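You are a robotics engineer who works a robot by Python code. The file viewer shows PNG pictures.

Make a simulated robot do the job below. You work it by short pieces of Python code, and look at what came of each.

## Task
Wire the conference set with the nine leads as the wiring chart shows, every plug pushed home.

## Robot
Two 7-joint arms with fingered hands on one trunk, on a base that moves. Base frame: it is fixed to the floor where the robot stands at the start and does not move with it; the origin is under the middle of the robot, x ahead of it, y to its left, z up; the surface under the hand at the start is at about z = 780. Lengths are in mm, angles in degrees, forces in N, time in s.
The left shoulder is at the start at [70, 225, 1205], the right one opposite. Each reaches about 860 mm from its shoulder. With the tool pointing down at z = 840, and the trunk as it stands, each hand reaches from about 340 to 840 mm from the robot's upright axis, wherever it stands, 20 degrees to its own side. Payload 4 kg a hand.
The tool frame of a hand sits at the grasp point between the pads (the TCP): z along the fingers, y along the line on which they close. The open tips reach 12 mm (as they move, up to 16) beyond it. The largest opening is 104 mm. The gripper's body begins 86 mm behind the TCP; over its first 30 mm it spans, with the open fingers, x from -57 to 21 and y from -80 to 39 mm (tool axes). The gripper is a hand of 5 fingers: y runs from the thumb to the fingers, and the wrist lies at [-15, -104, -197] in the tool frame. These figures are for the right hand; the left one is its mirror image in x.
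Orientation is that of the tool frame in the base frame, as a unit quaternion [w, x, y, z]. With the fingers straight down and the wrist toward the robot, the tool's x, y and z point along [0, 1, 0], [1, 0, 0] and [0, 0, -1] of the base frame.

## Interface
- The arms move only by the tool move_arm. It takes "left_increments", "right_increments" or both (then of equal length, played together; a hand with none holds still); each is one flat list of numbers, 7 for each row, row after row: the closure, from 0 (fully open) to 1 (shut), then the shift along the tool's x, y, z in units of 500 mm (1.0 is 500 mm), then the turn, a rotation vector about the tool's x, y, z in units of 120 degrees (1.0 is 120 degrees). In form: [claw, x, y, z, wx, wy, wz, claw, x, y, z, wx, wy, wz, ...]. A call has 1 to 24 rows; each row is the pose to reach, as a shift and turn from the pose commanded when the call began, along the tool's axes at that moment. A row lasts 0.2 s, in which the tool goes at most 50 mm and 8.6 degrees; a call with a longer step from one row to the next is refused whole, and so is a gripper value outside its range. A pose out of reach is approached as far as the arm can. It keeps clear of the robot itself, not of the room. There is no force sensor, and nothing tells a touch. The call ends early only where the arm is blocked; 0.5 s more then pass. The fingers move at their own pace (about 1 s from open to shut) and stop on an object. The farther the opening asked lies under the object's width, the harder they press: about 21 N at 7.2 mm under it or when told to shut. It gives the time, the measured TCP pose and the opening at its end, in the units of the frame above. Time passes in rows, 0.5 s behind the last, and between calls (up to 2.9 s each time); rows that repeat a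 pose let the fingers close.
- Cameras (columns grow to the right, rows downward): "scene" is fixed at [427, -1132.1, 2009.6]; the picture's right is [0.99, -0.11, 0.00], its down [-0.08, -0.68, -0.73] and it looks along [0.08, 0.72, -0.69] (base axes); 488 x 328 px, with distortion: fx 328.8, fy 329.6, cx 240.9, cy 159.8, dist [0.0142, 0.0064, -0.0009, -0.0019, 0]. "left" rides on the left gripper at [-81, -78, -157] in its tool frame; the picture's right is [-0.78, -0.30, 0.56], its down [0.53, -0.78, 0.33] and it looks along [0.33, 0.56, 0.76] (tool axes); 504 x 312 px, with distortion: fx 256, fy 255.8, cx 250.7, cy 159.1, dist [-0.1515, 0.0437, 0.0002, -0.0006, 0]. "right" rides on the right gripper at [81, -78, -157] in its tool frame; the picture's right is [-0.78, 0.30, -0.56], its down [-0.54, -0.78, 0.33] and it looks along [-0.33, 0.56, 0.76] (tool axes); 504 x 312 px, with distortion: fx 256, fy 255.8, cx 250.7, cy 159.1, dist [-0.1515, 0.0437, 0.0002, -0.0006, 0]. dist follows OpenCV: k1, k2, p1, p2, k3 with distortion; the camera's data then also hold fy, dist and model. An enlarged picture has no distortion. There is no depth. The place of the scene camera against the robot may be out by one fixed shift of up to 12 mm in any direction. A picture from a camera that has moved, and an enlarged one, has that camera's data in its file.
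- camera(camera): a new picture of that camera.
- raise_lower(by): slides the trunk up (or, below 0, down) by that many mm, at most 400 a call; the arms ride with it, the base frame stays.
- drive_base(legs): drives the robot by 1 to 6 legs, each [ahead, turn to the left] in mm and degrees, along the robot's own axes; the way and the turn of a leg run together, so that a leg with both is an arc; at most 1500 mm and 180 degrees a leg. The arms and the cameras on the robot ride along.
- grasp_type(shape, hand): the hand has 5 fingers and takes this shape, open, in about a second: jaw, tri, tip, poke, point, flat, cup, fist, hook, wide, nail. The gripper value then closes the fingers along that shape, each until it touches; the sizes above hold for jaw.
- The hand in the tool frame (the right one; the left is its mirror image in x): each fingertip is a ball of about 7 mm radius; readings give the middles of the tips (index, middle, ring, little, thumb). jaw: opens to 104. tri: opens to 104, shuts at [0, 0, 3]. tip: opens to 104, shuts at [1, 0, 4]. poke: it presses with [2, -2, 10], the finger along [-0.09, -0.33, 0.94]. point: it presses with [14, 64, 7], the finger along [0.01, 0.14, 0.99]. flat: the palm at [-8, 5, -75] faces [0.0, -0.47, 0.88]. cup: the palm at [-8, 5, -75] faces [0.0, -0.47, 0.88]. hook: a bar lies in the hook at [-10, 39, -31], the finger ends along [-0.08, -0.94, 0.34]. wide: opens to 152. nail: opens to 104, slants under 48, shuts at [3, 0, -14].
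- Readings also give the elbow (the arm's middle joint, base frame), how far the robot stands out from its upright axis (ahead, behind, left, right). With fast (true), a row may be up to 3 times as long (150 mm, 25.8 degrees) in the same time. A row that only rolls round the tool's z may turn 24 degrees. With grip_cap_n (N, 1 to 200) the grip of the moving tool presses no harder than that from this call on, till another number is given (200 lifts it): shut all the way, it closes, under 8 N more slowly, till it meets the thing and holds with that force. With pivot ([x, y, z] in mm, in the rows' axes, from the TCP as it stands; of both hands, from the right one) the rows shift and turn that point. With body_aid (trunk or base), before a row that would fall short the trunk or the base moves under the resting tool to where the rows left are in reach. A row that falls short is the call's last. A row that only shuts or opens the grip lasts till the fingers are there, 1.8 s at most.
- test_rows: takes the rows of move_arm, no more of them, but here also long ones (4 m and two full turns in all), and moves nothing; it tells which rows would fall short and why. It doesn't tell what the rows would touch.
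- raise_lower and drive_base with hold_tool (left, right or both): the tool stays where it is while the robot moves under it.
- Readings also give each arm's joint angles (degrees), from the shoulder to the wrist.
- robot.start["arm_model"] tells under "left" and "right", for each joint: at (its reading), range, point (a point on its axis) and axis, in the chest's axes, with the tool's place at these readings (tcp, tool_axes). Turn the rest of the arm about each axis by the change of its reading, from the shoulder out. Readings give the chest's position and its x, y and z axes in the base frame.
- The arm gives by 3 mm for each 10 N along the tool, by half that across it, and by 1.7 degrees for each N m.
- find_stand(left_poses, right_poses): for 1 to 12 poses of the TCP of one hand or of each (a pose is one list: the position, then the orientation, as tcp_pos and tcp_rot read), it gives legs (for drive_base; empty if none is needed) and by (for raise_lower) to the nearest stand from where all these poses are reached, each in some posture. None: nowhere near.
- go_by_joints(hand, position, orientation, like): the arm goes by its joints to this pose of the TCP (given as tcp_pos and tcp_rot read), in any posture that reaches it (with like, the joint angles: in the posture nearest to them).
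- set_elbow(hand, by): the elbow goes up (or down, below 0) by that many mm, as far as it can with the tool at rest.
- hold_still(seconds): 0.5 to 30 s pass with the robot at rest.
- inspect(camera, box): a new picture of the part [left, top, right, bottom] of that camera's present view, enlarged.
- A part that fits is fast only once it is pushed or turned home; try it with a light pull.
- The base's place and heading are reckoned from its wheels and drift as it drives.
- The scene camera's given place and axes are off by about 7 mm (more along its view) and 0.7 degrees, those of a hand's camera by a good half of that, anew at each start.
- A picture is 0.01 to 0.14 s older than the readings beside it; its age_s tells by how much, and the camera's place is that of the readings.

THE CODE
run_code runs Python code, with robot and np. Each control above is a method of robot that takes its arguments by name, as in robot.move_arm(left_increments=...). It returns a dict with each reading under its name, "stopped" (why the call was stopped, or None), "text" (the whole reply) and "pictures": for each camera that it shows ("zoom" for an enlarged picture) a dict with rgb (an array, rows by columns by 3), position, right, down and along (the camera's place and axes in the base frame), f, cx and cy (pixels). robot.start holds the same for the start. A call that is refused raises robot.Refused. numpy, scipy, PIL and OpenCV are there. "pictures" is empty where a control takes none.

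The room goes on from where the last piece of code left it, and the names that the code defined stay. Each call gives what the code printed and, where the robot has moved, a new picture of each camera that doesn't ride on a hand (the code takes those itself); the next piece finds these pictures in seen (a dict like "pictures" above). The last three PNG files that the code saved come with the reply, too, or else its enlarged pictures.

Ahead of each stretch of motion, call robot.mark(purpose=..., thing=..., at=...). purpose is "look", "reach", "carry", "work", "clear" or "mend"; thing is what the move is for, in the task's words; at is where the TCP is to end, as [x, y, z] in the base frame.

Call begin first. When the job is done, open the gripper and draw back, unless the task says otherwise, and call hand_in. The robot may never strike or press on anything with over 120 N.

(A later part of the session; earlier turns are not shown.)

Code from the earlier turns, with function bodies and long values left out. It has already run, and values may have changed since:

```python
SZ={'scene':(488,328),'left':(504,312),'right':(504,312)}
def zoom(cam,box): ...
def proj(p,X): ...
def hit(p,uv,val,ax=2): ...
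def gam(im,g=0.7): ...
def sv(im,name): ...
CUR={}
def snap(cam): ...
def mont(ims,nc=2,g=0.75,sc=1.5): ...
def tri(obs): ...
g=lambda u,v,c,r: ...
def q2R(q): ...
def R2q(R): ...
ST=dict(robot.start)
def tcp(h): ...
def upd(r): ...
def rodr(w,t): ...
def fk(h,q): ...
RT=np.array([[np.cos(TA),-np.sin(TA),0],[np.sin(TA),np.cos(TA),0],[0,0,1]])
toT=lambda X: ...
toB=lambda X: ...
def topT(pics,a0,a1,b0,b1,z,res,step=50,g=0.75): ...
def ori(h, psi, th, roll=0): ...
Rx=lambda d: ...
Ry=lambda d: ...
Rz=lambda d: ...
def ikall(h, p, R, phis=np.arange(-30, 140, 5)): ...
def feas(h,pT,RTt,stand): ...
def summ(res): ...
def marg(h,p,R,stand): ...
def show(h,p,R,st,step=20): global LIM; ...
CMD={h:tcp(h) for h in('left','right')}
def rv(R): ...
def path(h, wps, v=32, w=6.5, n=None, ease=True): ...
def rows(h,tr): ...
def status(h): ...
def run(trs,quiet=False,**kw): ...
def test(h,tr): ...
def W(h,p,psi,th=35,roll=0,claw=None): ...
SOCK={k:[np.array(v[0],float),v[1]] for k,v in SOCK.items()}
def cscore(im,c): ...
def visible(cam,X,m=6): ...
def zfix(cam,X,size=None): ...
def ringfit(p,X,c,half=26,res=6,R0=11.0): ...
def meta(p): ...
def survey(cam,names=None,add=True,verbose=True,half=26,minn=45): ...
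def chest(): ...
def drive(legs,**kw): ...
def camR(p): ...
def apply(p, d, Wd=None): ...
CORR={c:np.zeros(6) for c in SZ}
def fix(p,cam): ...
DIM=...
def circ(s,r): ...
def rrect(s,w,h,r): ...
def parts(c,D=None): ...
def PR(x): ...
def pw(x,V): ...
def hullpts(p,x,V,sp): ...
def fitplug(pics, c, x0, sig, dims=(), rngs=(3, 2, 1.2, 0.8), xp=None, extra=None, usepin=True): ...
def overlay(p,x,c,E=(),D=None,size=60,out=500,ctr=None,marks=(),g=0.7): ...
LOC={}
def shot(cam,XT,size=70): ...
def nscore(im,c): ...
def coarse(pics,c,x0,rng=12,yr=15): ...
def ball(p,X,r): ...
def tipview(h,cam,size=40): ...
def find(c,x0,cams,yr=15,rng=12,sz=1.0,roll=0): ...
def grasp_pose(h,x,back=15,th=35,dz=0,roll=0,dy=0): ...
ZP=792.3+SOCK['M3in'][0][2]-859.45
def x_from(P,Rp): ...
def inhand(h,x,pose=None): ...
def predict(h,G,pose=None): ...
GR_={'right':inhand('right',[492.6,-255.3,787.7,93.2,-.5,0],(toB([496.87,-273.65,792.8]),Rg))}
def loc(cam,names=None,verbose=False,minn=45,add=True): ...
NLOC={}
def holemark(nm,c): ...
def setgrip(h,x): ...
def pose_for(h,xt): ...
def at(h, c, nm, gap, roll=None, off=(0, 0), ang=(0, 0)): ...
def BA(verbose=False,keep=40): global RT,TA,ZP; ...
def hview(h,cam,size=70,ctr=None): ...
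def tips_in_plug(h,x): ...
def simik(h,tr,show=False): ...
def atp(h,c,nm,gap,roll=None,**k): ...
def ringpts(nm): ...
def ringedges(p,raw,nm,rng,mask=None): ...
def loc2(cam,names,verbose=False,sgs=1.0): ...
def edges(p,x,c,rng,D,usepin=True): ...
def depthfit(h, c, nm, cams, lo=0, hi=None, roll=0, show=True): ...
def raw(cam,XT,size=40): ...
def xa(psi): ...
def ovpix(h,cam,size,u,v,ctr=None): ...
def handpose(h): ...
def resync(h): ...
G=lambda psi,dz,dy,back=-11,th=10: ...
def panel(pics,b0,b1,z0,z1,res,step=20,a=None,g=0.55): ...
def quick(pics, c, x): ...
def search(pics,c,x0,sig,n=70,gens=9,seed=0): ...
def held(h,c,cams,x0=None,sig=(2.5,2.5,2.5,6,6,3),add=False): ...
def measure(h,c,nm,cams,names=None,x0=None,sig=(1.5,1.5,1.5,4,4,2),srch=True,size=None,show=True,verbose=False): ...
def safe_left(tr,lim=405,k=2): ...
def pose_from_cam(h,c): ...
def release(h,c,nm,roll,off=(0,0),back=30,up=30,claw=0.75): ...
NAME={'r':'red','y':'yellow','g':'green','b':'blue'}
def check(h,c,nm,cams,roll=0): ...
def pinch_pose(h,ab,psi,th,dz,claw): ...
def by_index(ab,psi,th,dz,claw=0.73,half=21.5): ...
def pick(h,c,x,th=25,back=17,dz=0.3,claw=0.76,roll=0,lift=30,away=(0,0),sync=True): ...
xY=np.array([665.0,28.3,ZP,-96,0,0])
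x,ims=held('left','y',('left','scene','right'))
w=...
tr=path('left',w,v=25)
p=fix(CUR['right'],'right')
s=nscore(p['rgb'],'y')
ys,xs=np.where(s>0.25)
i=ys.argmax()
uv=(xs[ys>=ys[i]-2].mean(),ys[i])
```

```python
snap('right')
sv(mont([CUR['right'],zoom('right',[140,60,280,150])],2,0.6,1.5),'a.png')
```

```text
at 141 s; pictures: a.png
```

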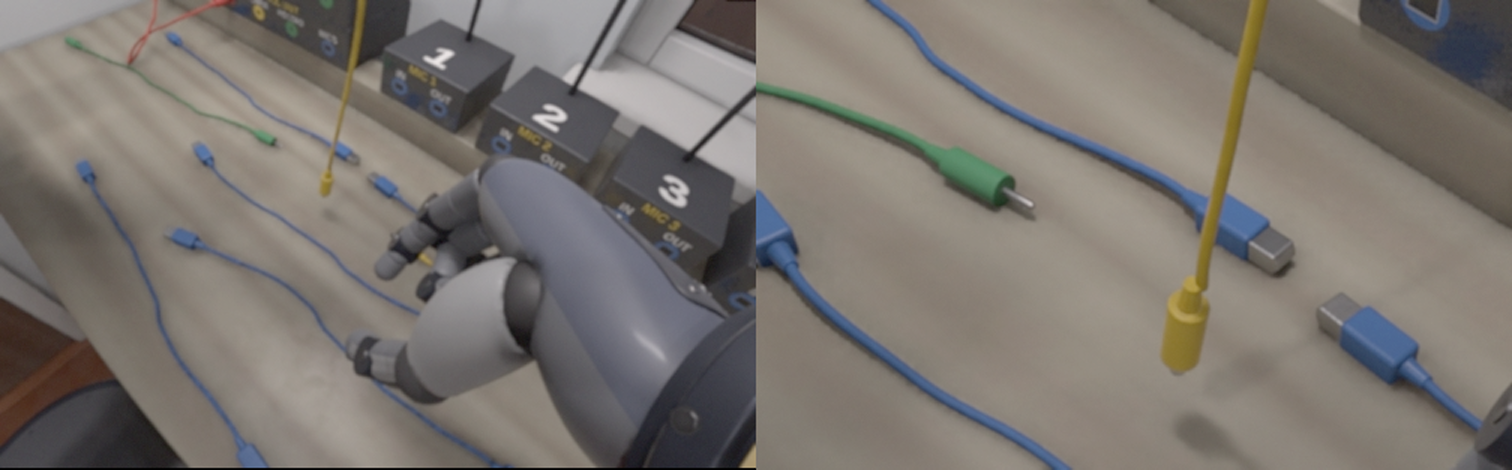

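```python
setgrip_x=None
w=[W('left',(582,-165,1208),-90,85),W('left',(582,-70,1190),-88,82),W('left',(584,0,1130),-75,68),W('left',(594,70,1020),-42,45),W('left',(620,140,915),-14,28,-12),atp('left','y','Cpw',15,-20)]
tr=path('left',w,v=26); test('left',tr)
if safe_left(tr,k=2):
    x=measure('left','y','Cpw',('left','scene','right'),sig=(2.5,2.5,2.5,5,5,1))
    sv(mont([CUR['right'],CUR['left']],2,0.6,1.5),'b.png')
```

```text
every row is in reach
left fingertips at the last pose, as now bent (base frame): [[615.0, 352.0, 853.0], [584.0, 348.0, 890.0], [568.0, 340.0, 891.0], [555.0, 336.0, 891.0], [618.0, 334.0, 862.0]]
left q min [  44.    2.  -55.   73.    5. -108.   98.] max [ 57.  27. -43. 122.  44. -44. 134.] elbow b max 383 z min 988 end [ 46.  12. -44.  73.  13. -95. 134. 325. 303. 994.]
left t=147.1 T=[ 588.24   37.09 1072.6 ] meas-cmd(T)=[-0.05 -2.85  1.74] rot(T)=[ 0.53 -0.2  -0.27] w=5.0 q=[ 48  25 -49 122  15 -82 113] elbowT=[ 312.  370. 1008.]
left q min [  45.   12.  -55.   73.    5. -108.  115.] max [ 48.  24. -44. 122.  13. -88. 134.] elbow b max 363 z min 986 end [ 47.  12. -44.  73.  13. -95. 134. 325. 303. 992.]
left t=150.2 T=[683.81 181.53 844.4 ] meas-cmd(T)=[1.02 0.11 2.31] rot(T)=[ 0.41 -0.28 -0.04] w=5.0 q=[ 46  11 -42  73  11 -96 132] elbowT=[323. 294. 987.]
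plug [694.96 183.91 856.87   2.43   3.91 -20.  ] +- [0.12 0.06 0.3  0.3  0.86 0.01] edges [47, 23, 7, 13, 23, 1] rings [5, 7, 3]
  tip-socket [-14.56  -0.08   3.5 ] face-socket [-23.53  -0.46   2.89] moved [ 0.47 -0.46  2.89  2.43  3.91 -0.  ]
  tips in plug [-12.25  11.12   2.81 -14.12 -10.79   4.16]
at 150 s; pictures: scene, a.png, b.png
```

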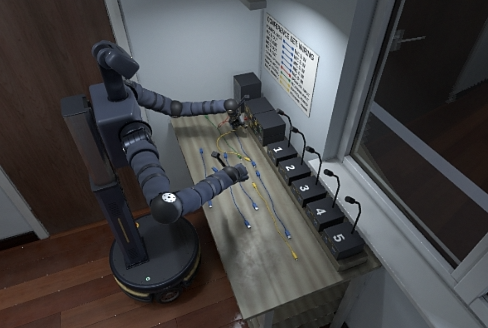

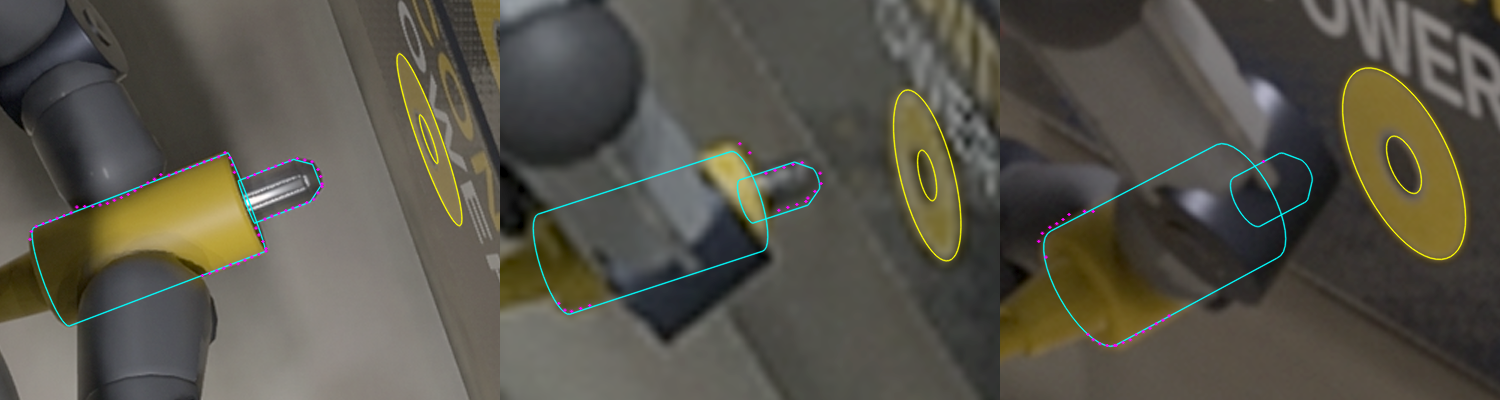

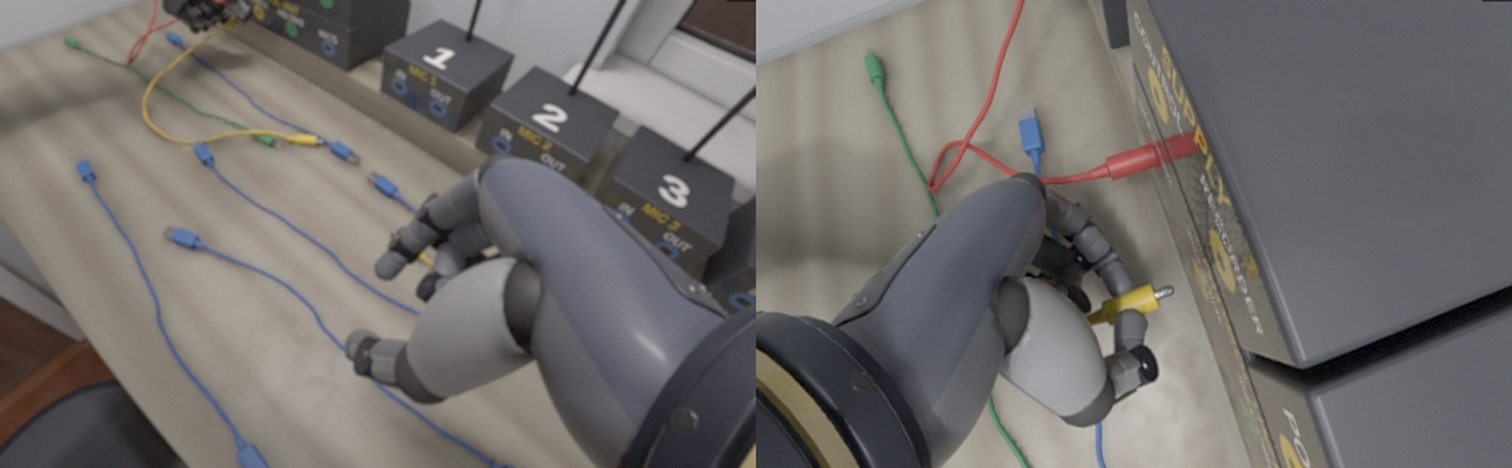

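```python
setgrip('left',x)
g=atp('left','y','Cpw',2.2,-20)
robot.mark(purpose='carry',thing='yellow lead plug to CONTROL POWER',at=[float(v) for v in g[0]])
tr=path('left',[g],v=6,w=2.5,ease=False); print(len(tr)); simik('left',tr)
run({'left':tr})
x=measure('left','y','Cpw',['left','scene','right'],srch=False)
```

```text
2
left q min [ 47.   9. -41.  66.  12. -95. 128.] max [ 49.  10. -41.  69.  14. -94. 130.] elbow b max 293 z min 995 end [  49.    9.  -41.   66.   14.  -94.  128.  337.  289. 1003.]
left t=151.1 T=[695.38 181.21 841.1 ] meas-cmd(T)=[ 1.33 -1.18  1.03] rot(T)=[ 0.47 -0.34 -0.15] w=5.0 q=[ 49  10 -41  66  13 -94 128] elbowT=[ 337.  290. 1001.]
plug [709.02 183.06 853.29   0.52  -1.59 -20.  ] +- [0.12 0.06 0.2  0.32 0.64 0.01] edges [44, 23, 5, 14, 14, 8] rings [0, 6, 3]
  tip-socket [-0.48 -1.23 -0.95] face-socket [-9.48 -1.31 -0.7 ] moved [ 1.72 -1.31 -0.7   0.52 -1.59  0.  ]
  tips in plug [-13.66  11.58   2.05 -15.99 -10.29   3.32]
at 151 s; pictures: scene, a.png
```

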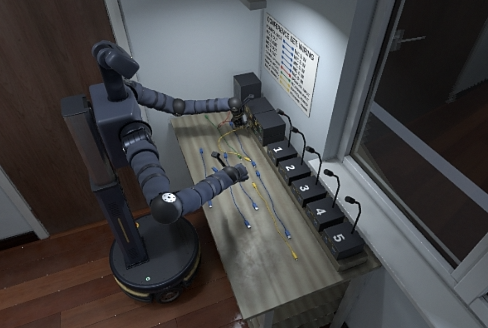

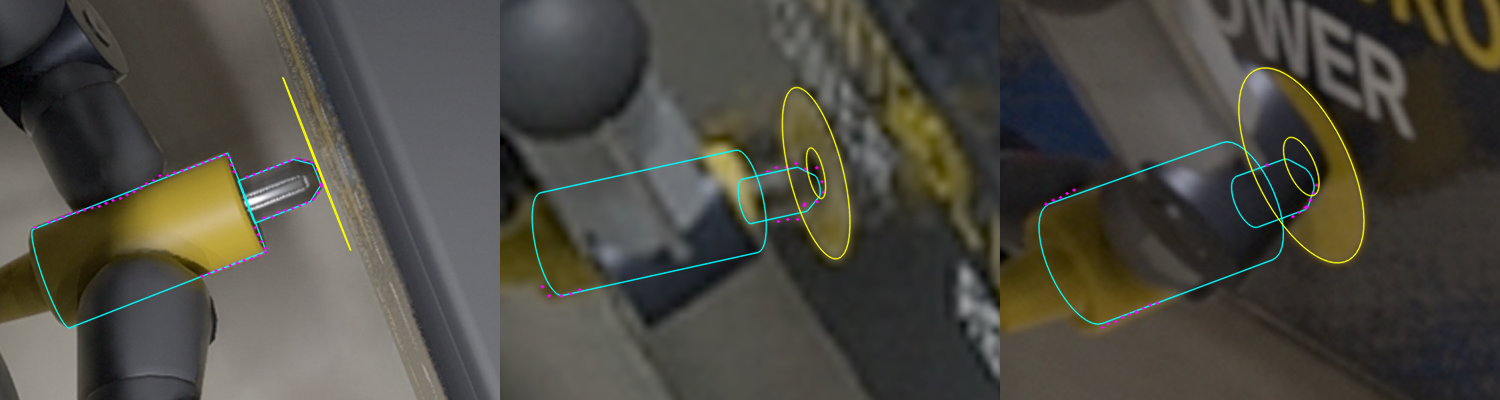

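```python
def measure2(h,c,nm,cams,x0=None,sig=(1.5,1.5,1.5,4,4,2),srch=False,size=None,names=None):
    # own camera: plug in hand; other cameras: place against the socket
    if names is None: names=sorted(SOCK,key=lambda n:np.linalg.norm(SOCK[n][0]-SOCK[nm][0]))[:7]
    for cam in cams: loc2(cam,names)
    x0=predict(h,GR_[h]) if x0 is None else x0; sig=list(sig)
    if c!='b': sig[5]=.01
    cams=[k for k in cams if visible(k,toB(x0[:3]),2)]
    pics={cam:shot(cam,x0[:3]+[DIM[c]['Lp']/2-8,0,0],55) for cam in cams}
    P=list(pics.values())
    x1=search(P,c,x0,sig,n=50,gens=7) if srch else x0
    x,sd,D,E=fitplug(P,c,x1,np.array(sig)*1.5,rngs=(1.45,1.4,1,.8) if srch else (2,1.45,1.4,1,.8),xp=x0)
    S=SOCK[nm][0]; tipf=lambda x:toT(pw(x,np.array([[DIM[c]['Lp'],0,0]]))[0])-S
    print('all: plug',x,'+-',sd[:3],'tip',tipf(x),'edges',[len(e['I']) for p,e in E],'rings',[NLOC[k] for k in cams])
    if NLOC[h]<2:
        G=inhand(h,x,handpose(h)); xc=predict(h,G); xm=(x+xc)/2; xm[3:]=x[3:]
        O=[pics[k] for k in cams if k!=h]
        x2,sd2,D,E2=fitplug(O,c,xm,[.8,.8,.8,.3,.3,.01],rngs=(1.45,1.4,1,.8))
        print('by cmd tip',tipf(xc),' outer: plug',x2,'+-',sd2[:3],'tip',tipf(x2),[len(e['I']) for p,e in E2])
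        ims=[overlay(pics[k],x if k==h else x2,c,E if k==h else E2,size=size or 55,marks=[holemark(nm,c),ringpts(nm)],ctr=x[:3]+[DIM[c]['Lp']/2-4,0,0]) for k in cams]; x=x2
    else: ims=[overlay(p,x,c,E,size=size or 55,marks=[holemark(nm,c),ringpts(nm)],ctr=x[:3]+[DIM[c]['Lp']/2-4,0,0]) for p in P]
    print('  tips in plug',tips_in_plug(h,x).ravel())
    sv(mont(ims,3,1,1),'a.png'); return x
x=measure2('left','y','Cpw',['left','scene','right'])
sv(mont([raw(k,SOCK['Cpw'][0]-[6,0,0]) for k in ['scene','right']],2,1,1),'b.png')
```

```text
all: plug [709.   183.06 853.3    0.39  -1.32 -20.  ] +- [0.12 0.06 0.2 ] tip [-0.5  -1.25 -0.89] edges [43, 23, 5, 14, 12, 8] rings [0, 6, 3]
by cmd tip [-1.76  0.09 -2.07]  outer: plug [708.   183.92 852.68   0.31  -1.39 -20.  ] +- [0.38 0.55 0.35] tip [-1.5  -0.4  -1.52] [6, 14, 23, 7]
  tips in plug [-12.71  10.49   2.38 -14.94 -11.4    3.65]
at 151 s; pictures: a.png, b.png
```

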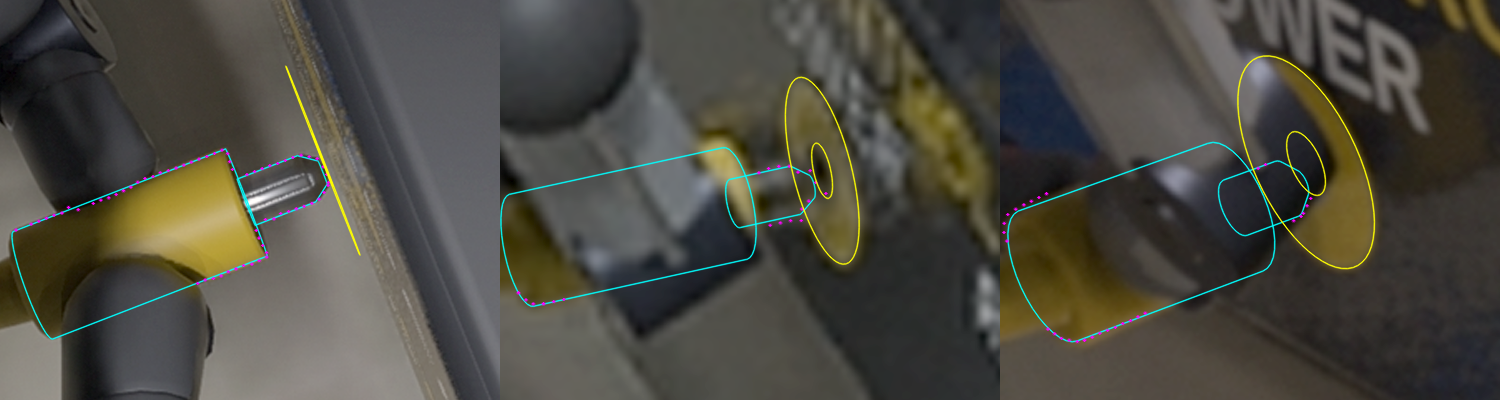

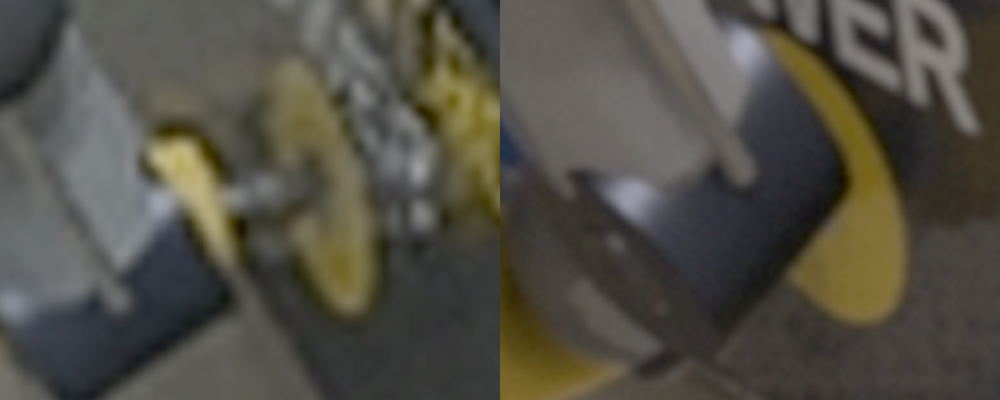

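```python
x[2]+=0.2; x[4]=-0.8
setgrip('left',x)
g=atp('left','y','Cpw',-4,-20)
robot.mark(purpose='work',thing='yellow lead plug into CONTROL POWER',at=[float(v) for v in atp('left','y','Cpw',-9,-20)[0]])
tr=[atp('left','y','Cpw',1.2,-20),atp('left','y','Cpw',-1.2,-20),g]
run({'left':tr})
x=measure2('left','y','Cpw',['left','scene','right'])
```

```text
left t=152.1 T=[699.5  183.28 840.4 ] meas-cmd(T)=[-0.22  0.35 -0.58] rot(T)=[ 0.3   0.16 -0.29] w=5.0 q=[ 49   9 -41  65  13 -93 127] elbowT=[ 340.  288. 1004.]
all: plug [711.13 183.85 853.74  -1.73  -0.07 -20.  ] +- [0.12 0.06 0.24] tip [ 1.63 -0.79 -0.26] edges [42, 14, 4, 6, 21, 3] rings [0, 6, 3]
by cmd tip [ 1.8  -0.97  0.38]  outer: plug [710.69 183.95 853.81  -1.78  -0.11 -20.  ] +- [0.42 0.59 0.36] tip [ 1.18 -0.7  -0.19] [3, 8, 25, 5]
  tips in plug [-11.69  12.57   1.45 -14.32  -9.91   3.  ]
at 152 s; pictures: scene, a.png
```

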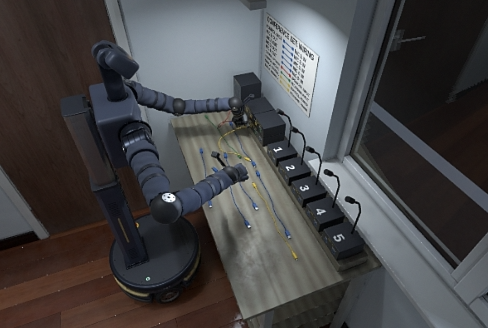

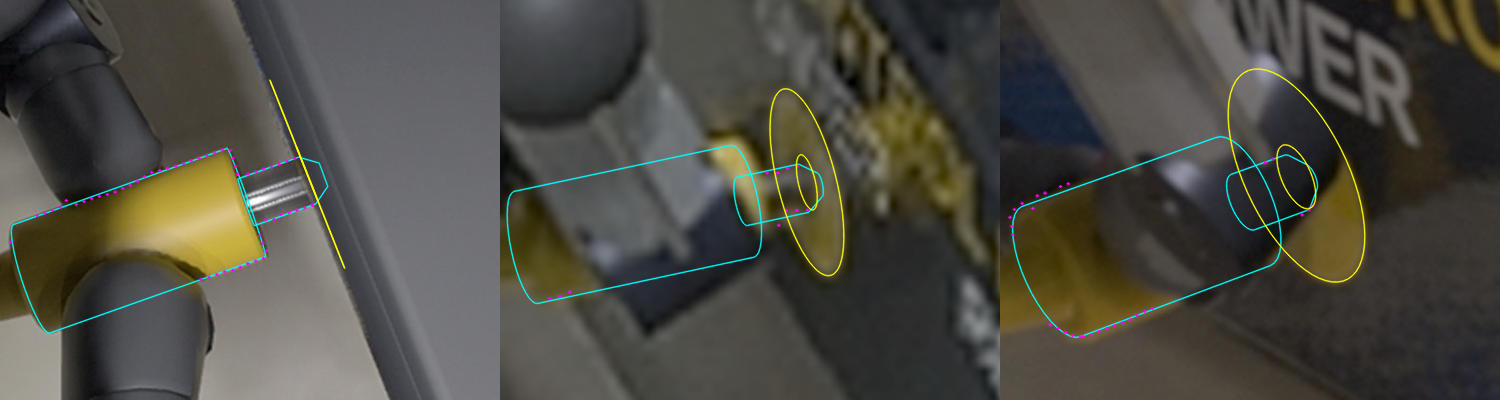

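```python
tr=[atp('left','y','Cpw',g_,-20) for g_ in(-6.5,-9,-11.5)]
run({'left':tr})
x0=x.copy(); x0[0]+=3
x=measure2('left','y','Cpw',['left','scene','right'],x0=x0,sig=(3,1,1,3,3,2),srch=True)
```

```text
left t=152.9 T=[702.9 181.6 840.5] meas-cmd(T)=[-4.32 -1.32 -0.48] rot(T)=[ 0.27  0.07 -0.16] w=5.0 q=[ 50   9 -41  63  13 -92 127] elbowT=[ 339.  285. 1008.]
all: plug [713.32 184.92 852.94  -4.04   2.13 -20.  ] +- [0.14 0.09 0.5 ] tip [ 3.8  -0.09 -0.71] edges [42, 1, 3, 5, 22, 0] rings [0, 6, 3]
by cmd tip [ 8.09  1.35 -0.21]  outer: plug [714.17 185.93 852.34  -4.04   2.17 -20.  ] +- [0.4  0.57 0.37] tip [ 4.64  0.92 -1.3 ] [5, 4, 22, 0]
  tips in plug [-12.09   8.     1.97 -14.53 -14.22   1.88]
at 153 s; pictures: scene, a.png
```

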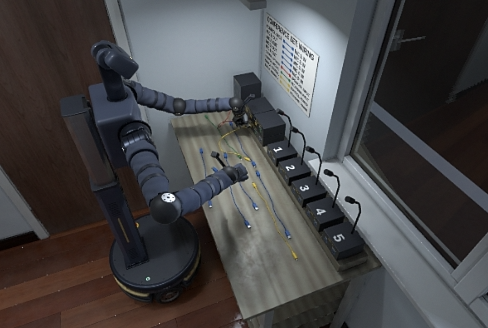

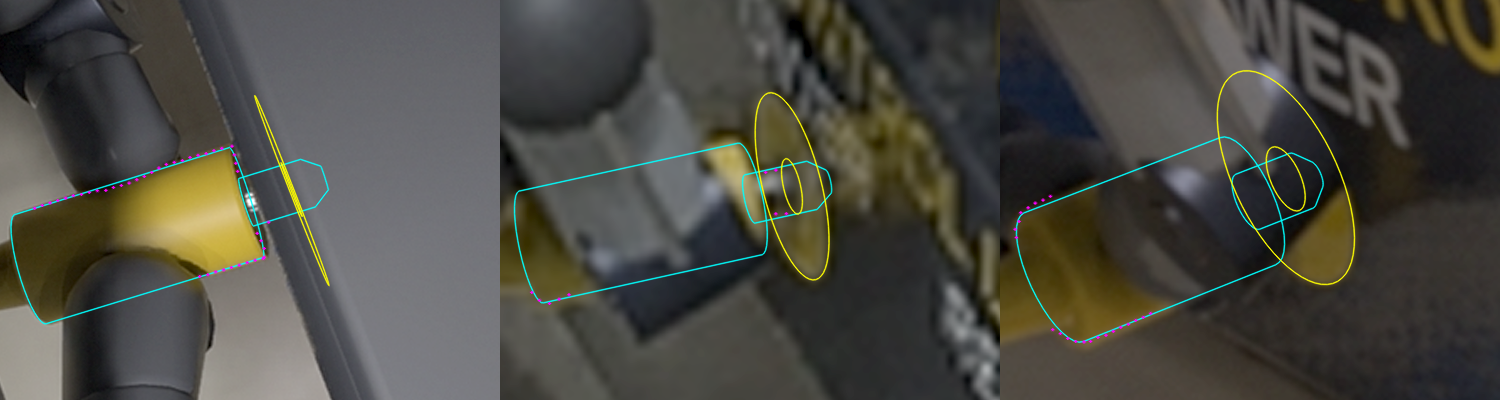

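```python
tr=[atp('left','y','Cpw',g_,-20,off=(o_,0)) for g_,o_ in((-13.5,-.5),(-16,-.9),(-18.5,-1))]
run({'left':tr})
x0=x.copy(); x0[0]=717.5; x0[1:3]=SOCK['Cpw'][0][1:]; x0[3:5]=-2,0
x=measure2('left','y','Cpw',['left','scene','right'],x0=x0,sig=(2,.7,.7,3,3,2),srch=True)
sv(mont([raw(k,SOCK['Cpw'][0]-[6,0,0]) for k in ['scene','right']],2,1,1),'b.png')
```

```text
left t=153.8 T=[708.09 181.75 841.  ] meas-cmd(T)=[-6.13 -0.17  0.02] rot(T)=[ 0.38  0.07 -0.14] w=5.3 q=[ 51   8 -41  61  13 -92 126] elbowT=[ 347.  281. 1010.]
all: plug [717.53 184.41 853.34  -5.33   1.23 -20.  ] +- [0.28 0.52 0.6 ] tip [ 7.99 -0.8  -0.45] edges [10, 0, 7, 0, 25, 0] rings [0, 6, 2]
by cmd tip [14.1  -0.5  -0.46]  outer: plug [720.26 184.54 853.14  -5.33   1.24 -20.  ] +- [0.7  0.67 0.42] tip [10.72 -0.66 -0.64] [3, 0, 15, 0]
  tips in plug [-13.3    9.23   1.93 -17.25 -12.58   3.25]
at 154 s; pictures: scene, a.png, b.png
```

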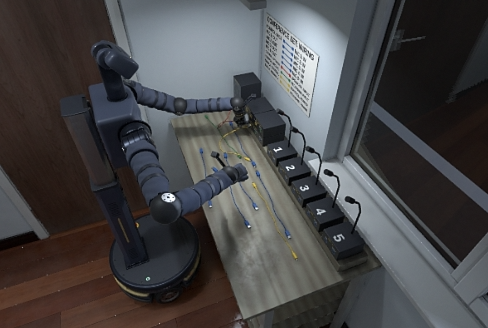

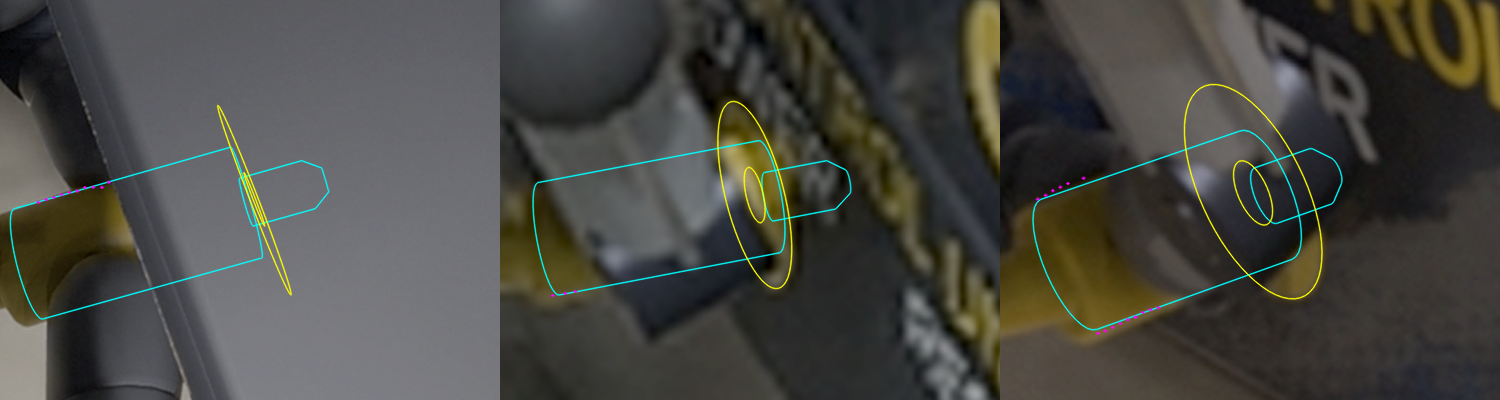

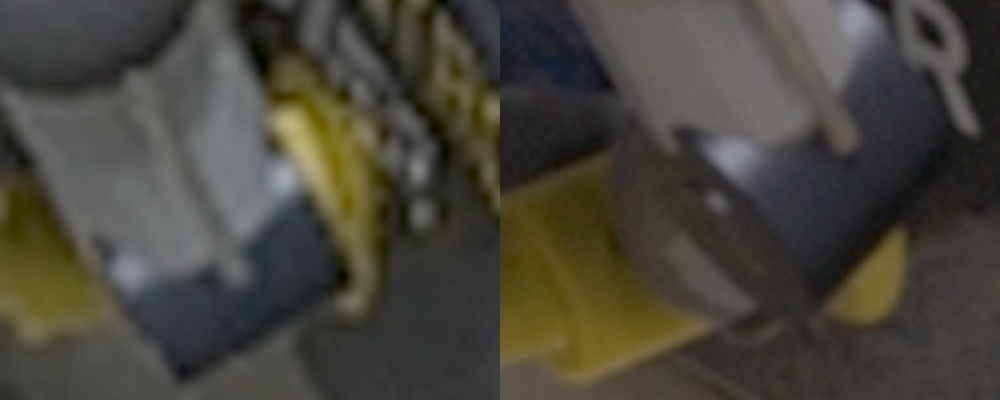

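```python
run({'left':[atp('left','y','Cpw',-21.5,-20,off=(-1,0))]})
```

```text
left t=154.3 T=[710.05 182.6  840.8 ] meas-cmd(T)=[-7.17  0.68 -0.18] rot(T)=[ 0.38  0.2  -0.04] w=5.4 q=[ 51   8 -41  60  13 -91 126] elbowT=[ 350.  279. 1014.]
at 154 s; pictures: scene
```

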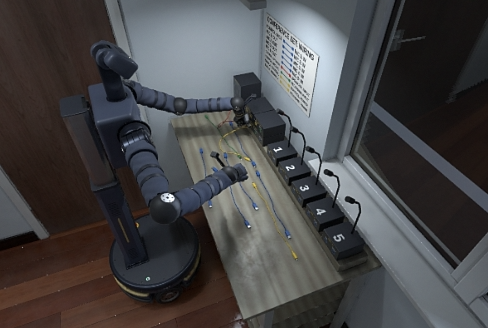

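```python
release('left','y','Cpw',-20,off=(-0.5,0),back=40,up=35)
x=check('left','y','Cpw',['left','scene','right'])
```

```text
left t=156.9 T=[666.47 195.45 875.1 ] meas-cmd(T)=[0.75 0.06 1.61] rot(T)=[ 0.27 -0.17 -0.23] w=25.8 q=[  46   14  -40   80   15 -102  128] elbowT=[324. 317. 997.]
Cpw gap face-panel 1.06 +- 0.12 lat [0.12 0.81] ang [ 0.49  2.87 -0.  ] [60, 0, 54, 0, 38, 0]
at 157 s; pictures: scene, a.png
```

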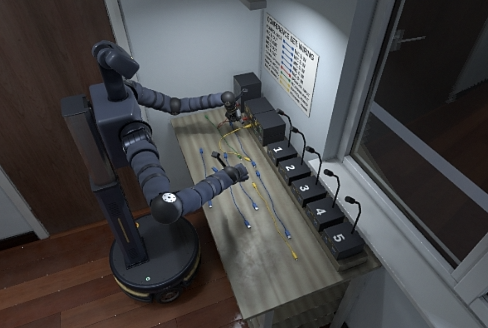

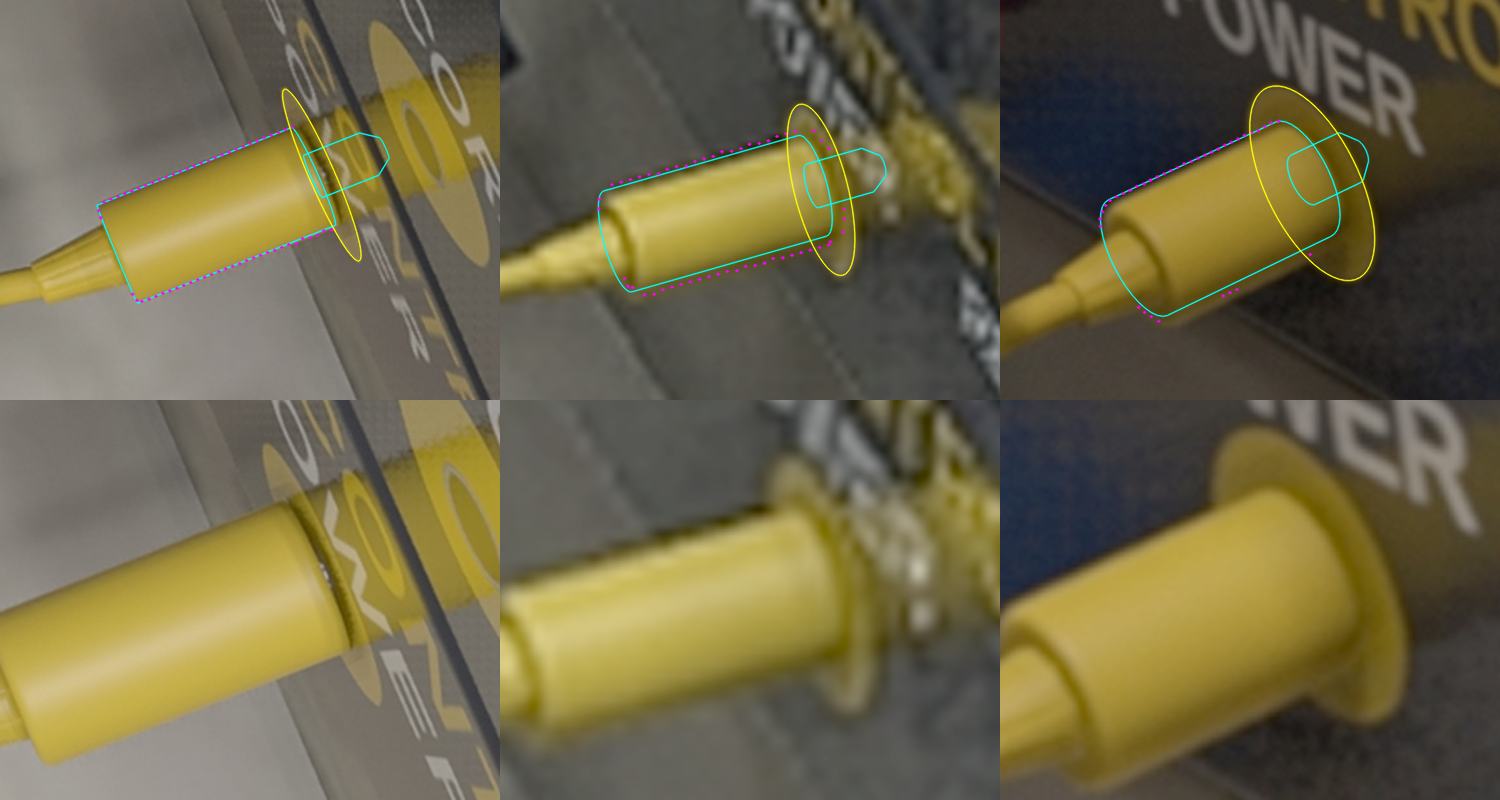

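```python
ims=[]
for nm in['Cpw','Csp']:
    p=shot('left',SOCK[nm][0]-[2,0,0],25); print(p['rgb'].shape,p['f'],np.linalg.norm(p['position']-toB(SOCK[nm][0])), toT(p['position']))
    uv=proj(p,toB(SOCK[nm][0]-[2,0,0])).ravel(); im=p['rgb']; ims.append(gam(im,0.7))
sv(mont(ims,2,1,1.5),'a.png')
```

```text
(313, 504, 3) 1468.4 221.60419955226462 [ 685.68  187.08 1073.13]
(313, 504, 3) 1496.1 231.59086671676206 [ 685.68  187.08 1073.13]
at 157 s; pictures: a.png
```

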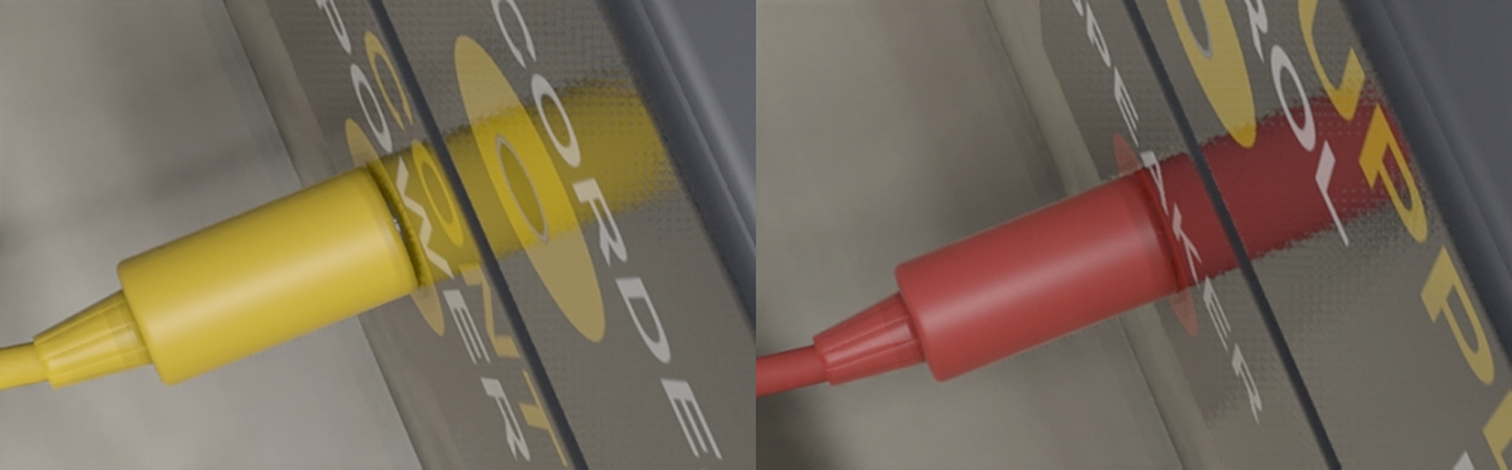

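```python
p,R=at('left','y','Cpw',-6.7,-20)
u=-R[:,2]-(-R[:,2]@RT[:,0])*RT[:,0]; u/=np.linalg.norm(u)
robot.mark(purpose='mend',thing='yellow lead plug in CONTROL POWER',at=[float(v) for v in p+toB([9,0,0])])
tr=path('left',[(p+toB([-6,0,0])+u*10,R,0.75),(p,R,0.75)],v=14,ease=False)+[(p,R,1.0),(p,R,1.0)]
run({'left':tr},grip_cap_n=200)
for gs in((-11,-15,-19),(-21.5,),(-24,)):
    run({'left':[atp('left','y','Cpw',g_,-20,off=(-.5,0)) for g_ in gs]})
    print(ST['left_fingertips'][0],ST['left_fingertips'][4])
snap('scene');snap('right')
sv(mont([raw(k,SOCK['Cpw'][0]-[6,0,0]) for k in ['scene','right']],2,1,1),'b.png')
```

```text
left t=160.0 T=[703.31 181.6  844.  ] meas-cmd(T)=[ 0.89 -1.32  3.02] rot(T)=[ 0.29 -0.19 -0.34] w=4.0 q=[ 50   9 -41  64  13 -93 126] elbowT=[ 340.  285. 1006.]
left t=161.0 T=[708.62 181.82 842.5 ] meas-cmd(T)=[-6.1  -0.6   1.52] rot(T)=[ 0.43  0.13 -0.37] w=4.9 q=[ 51   8 -41  61  13 -92 126] elbowT=[ 346.  280. 1010.]
[-2.6, 9.3, -13.0] [0.7, -12.9, -16.1]
left t=161.5 T=[708.07 181.65 841.9 ] meas-cmd(T)=[-9.16 -0.77  0.92] rot(T)=[ 0.49  0.06 -0.11] w=4.8 q=[ 51   8 -41  60  13 -91 126] elbowT=[ 346.  277. 1015.]
[-2.6, 9.3, -13.0] [1.0, -11.9, -15.5]
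left t=161.9 T=[712.09 181.68 842.5 ] meas-cmd(T)=[-7.63 -0.74  1.52] rot(T)=[ 0.5   0.17 -0.13] w=4.8 q=[ 52   7 -41  59  13 -91 126] elbowT=[ 347.  275. 1013.]
[-2.6, 9.3, -13.0] [1.0, -11.9, -15.5]
at 162 s; pictures: scene, b.png
```

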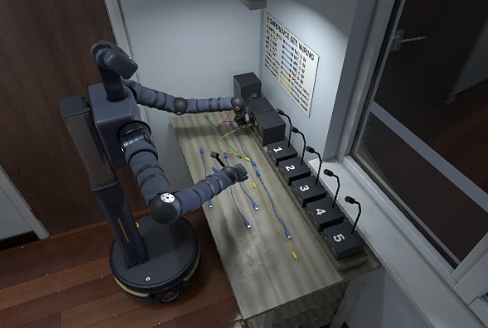

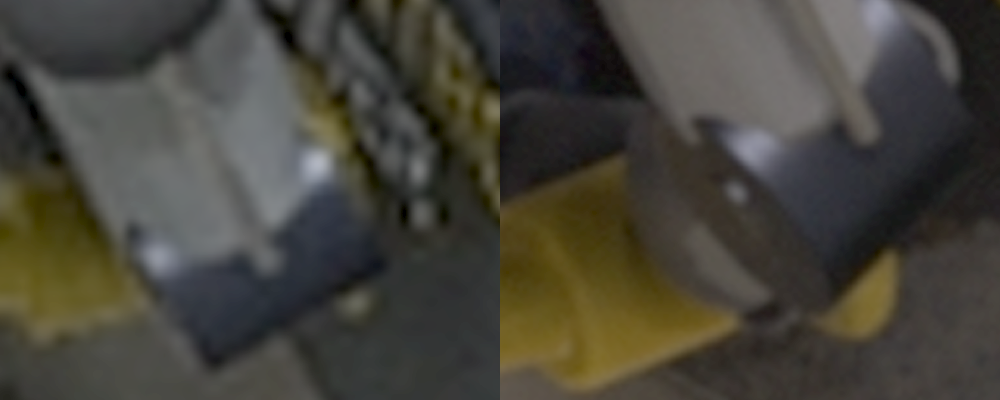

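```python
def release(h,roll_unused=None,ease=8,back=40,up=35,claw=0.75,thing='plug'):
    p0,R=CMD[h]; p=p0-toB([ease,0,0]); u=-R[:,2]-(-R[:,2]@RT[:,0])*RT[:,0]; u/=np.linalg.norm(u)
    e=p+toB([-back,0,0])+u*up
    robot.mark(purpose='clear',thing=thing,at=[float(v) for v in e])
    tr=[((p+p0)/2,R,1.0),(p,R,1.0),(p,R,claw),(p+toB([-6,0,0])+u*6,R,claw),(p+toB([-back*.5,0,0])+u*up*.6,R,claw),(e,R,claw)]
    return run({h:tr})
release('left',back=44,up=35,thing='yellow plug in CONTROL POWER')
x=check('left','y','Cpw',['left','scene','right'])
def gapview(cam,nms,size=25):
    ims=[gam(shot(cam,SOCK[nm][0]-[2,0,0],size)['rgb'],0.7) for nm in nms]; H=min(i.shape[0] for i in ims); W_=min(i.shape[1] for i in ims)
    sv(mont([i[:H,:W_] for i in ims],len(ims),1,1.5 if len(ims)<3 else 1),'b.png')
gapview('left',['Cpw','Csp'])
```

```text
left t=164.5 T=[669.45 195.01 873.2 ] meas-cmd(T)=[ 1.73 -0.38 -0.29] rot(T)=[ 0.39 -0.07 -0.23] w=25.6 q=[  47   14  -40   79   15 -102  128] elbowT=[324. 315. 995.]
Cpw gap face-panel 0.72 +- 0.13 lat [0.14 1.  ] ang [-0.01  0.55 -0.  ] [60, 0, 51, 0, 37, 0]
at 165 s; pictures: scene, a.png, b.png
```

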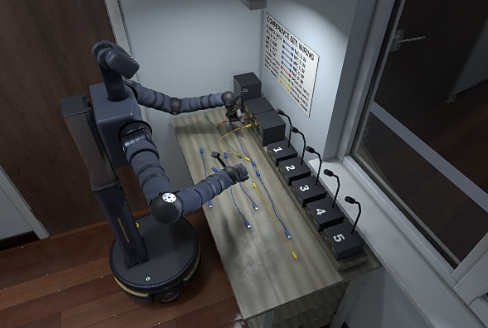

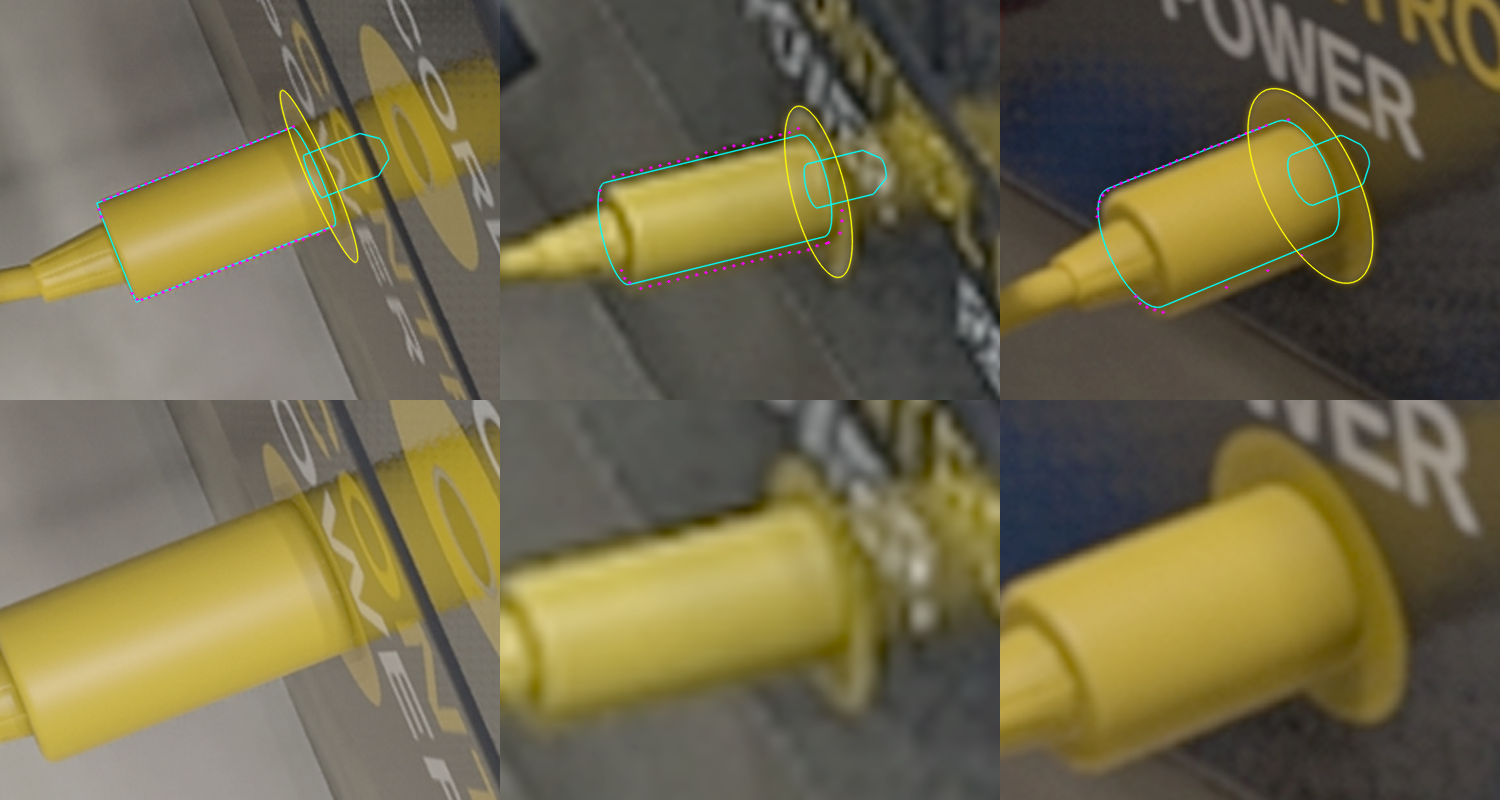

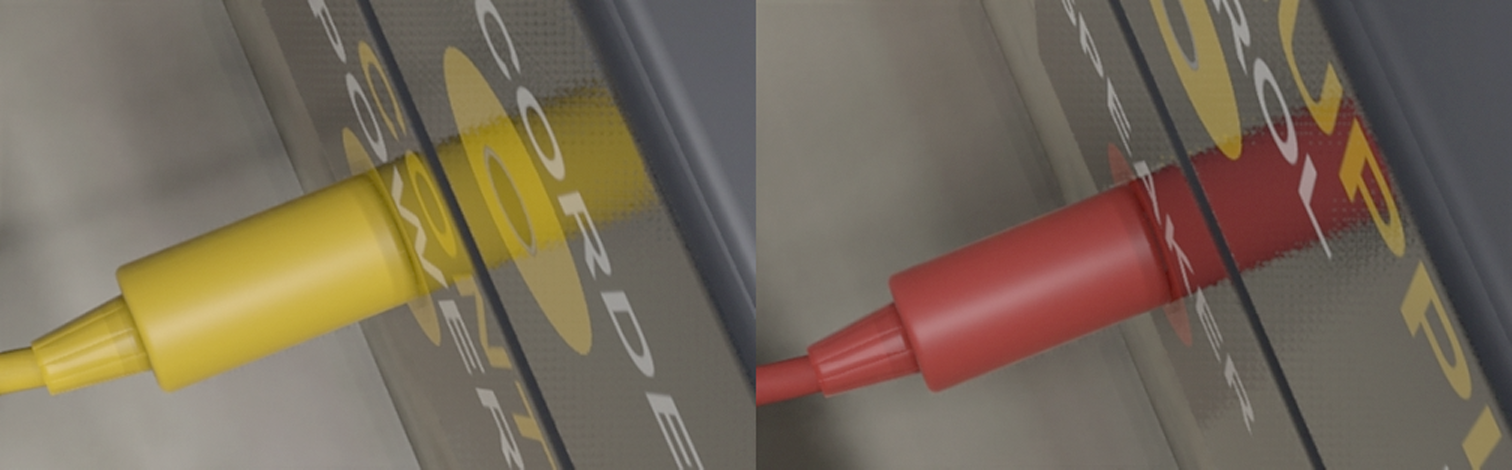

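```python
for cam in['scene','right','left']: loc(cam,add=False)
def table(cam,a0,a1,b0,b1,res=2.2,k=3.5,z=784):
    # enlarged pictures that cover a part of the table
    P=[]; p=fix(CUR[cam],cam); W_,H_=SZ[cam]
    G=np.array([toB([a,b,z]) for a in np.linspace(a0,a1,14) for b in np.linspace(b0,b1,20)])
    G=G[(G-p['position'])@p['along']>30]; uv=proj(p,G); uv=uv[(uv[:,0]>-15)&(uv[:,0]<W_+15)&(uv[:,1]>-15)&(uv[:,1]<H_+15)]
    if not len(uv): return None
    lo=np.maximum(uv.min(0)-5,0); hi=np.minimum(uv.max(0)+5,[W_,H_]); w,h=W_/k,H_/k
    for u in np.linspace(lo[0],max(lo[0],hi[0]-w),max(1,int(np.ceil((hi[0]-lo[0])/w*1.12)))):
        for v in np.linspace(lo[1],max(lo[1],hi[1]-h),max(1,int(np.ceil((hi[1]-lo[1])/h*1.12)))):
            u_=min(u,W_-w); v_=min(v,H_-h); P.append(apply(zoom(cam,[u_,v_,u_+w,v_+h]),LOC[cam]))
    return topT(P,a0,a1,b0,b1,z,res)
sv(table('scene',330,720,-260,420,k=6),'a.png'); sv(table('right',330,720,-260,420,k=2),'b.png'); sv(table('left',330,720,-260,420,k=2),'c.png')
```

```text
at 165 s; pictures: a.png, b.png, c.png
```

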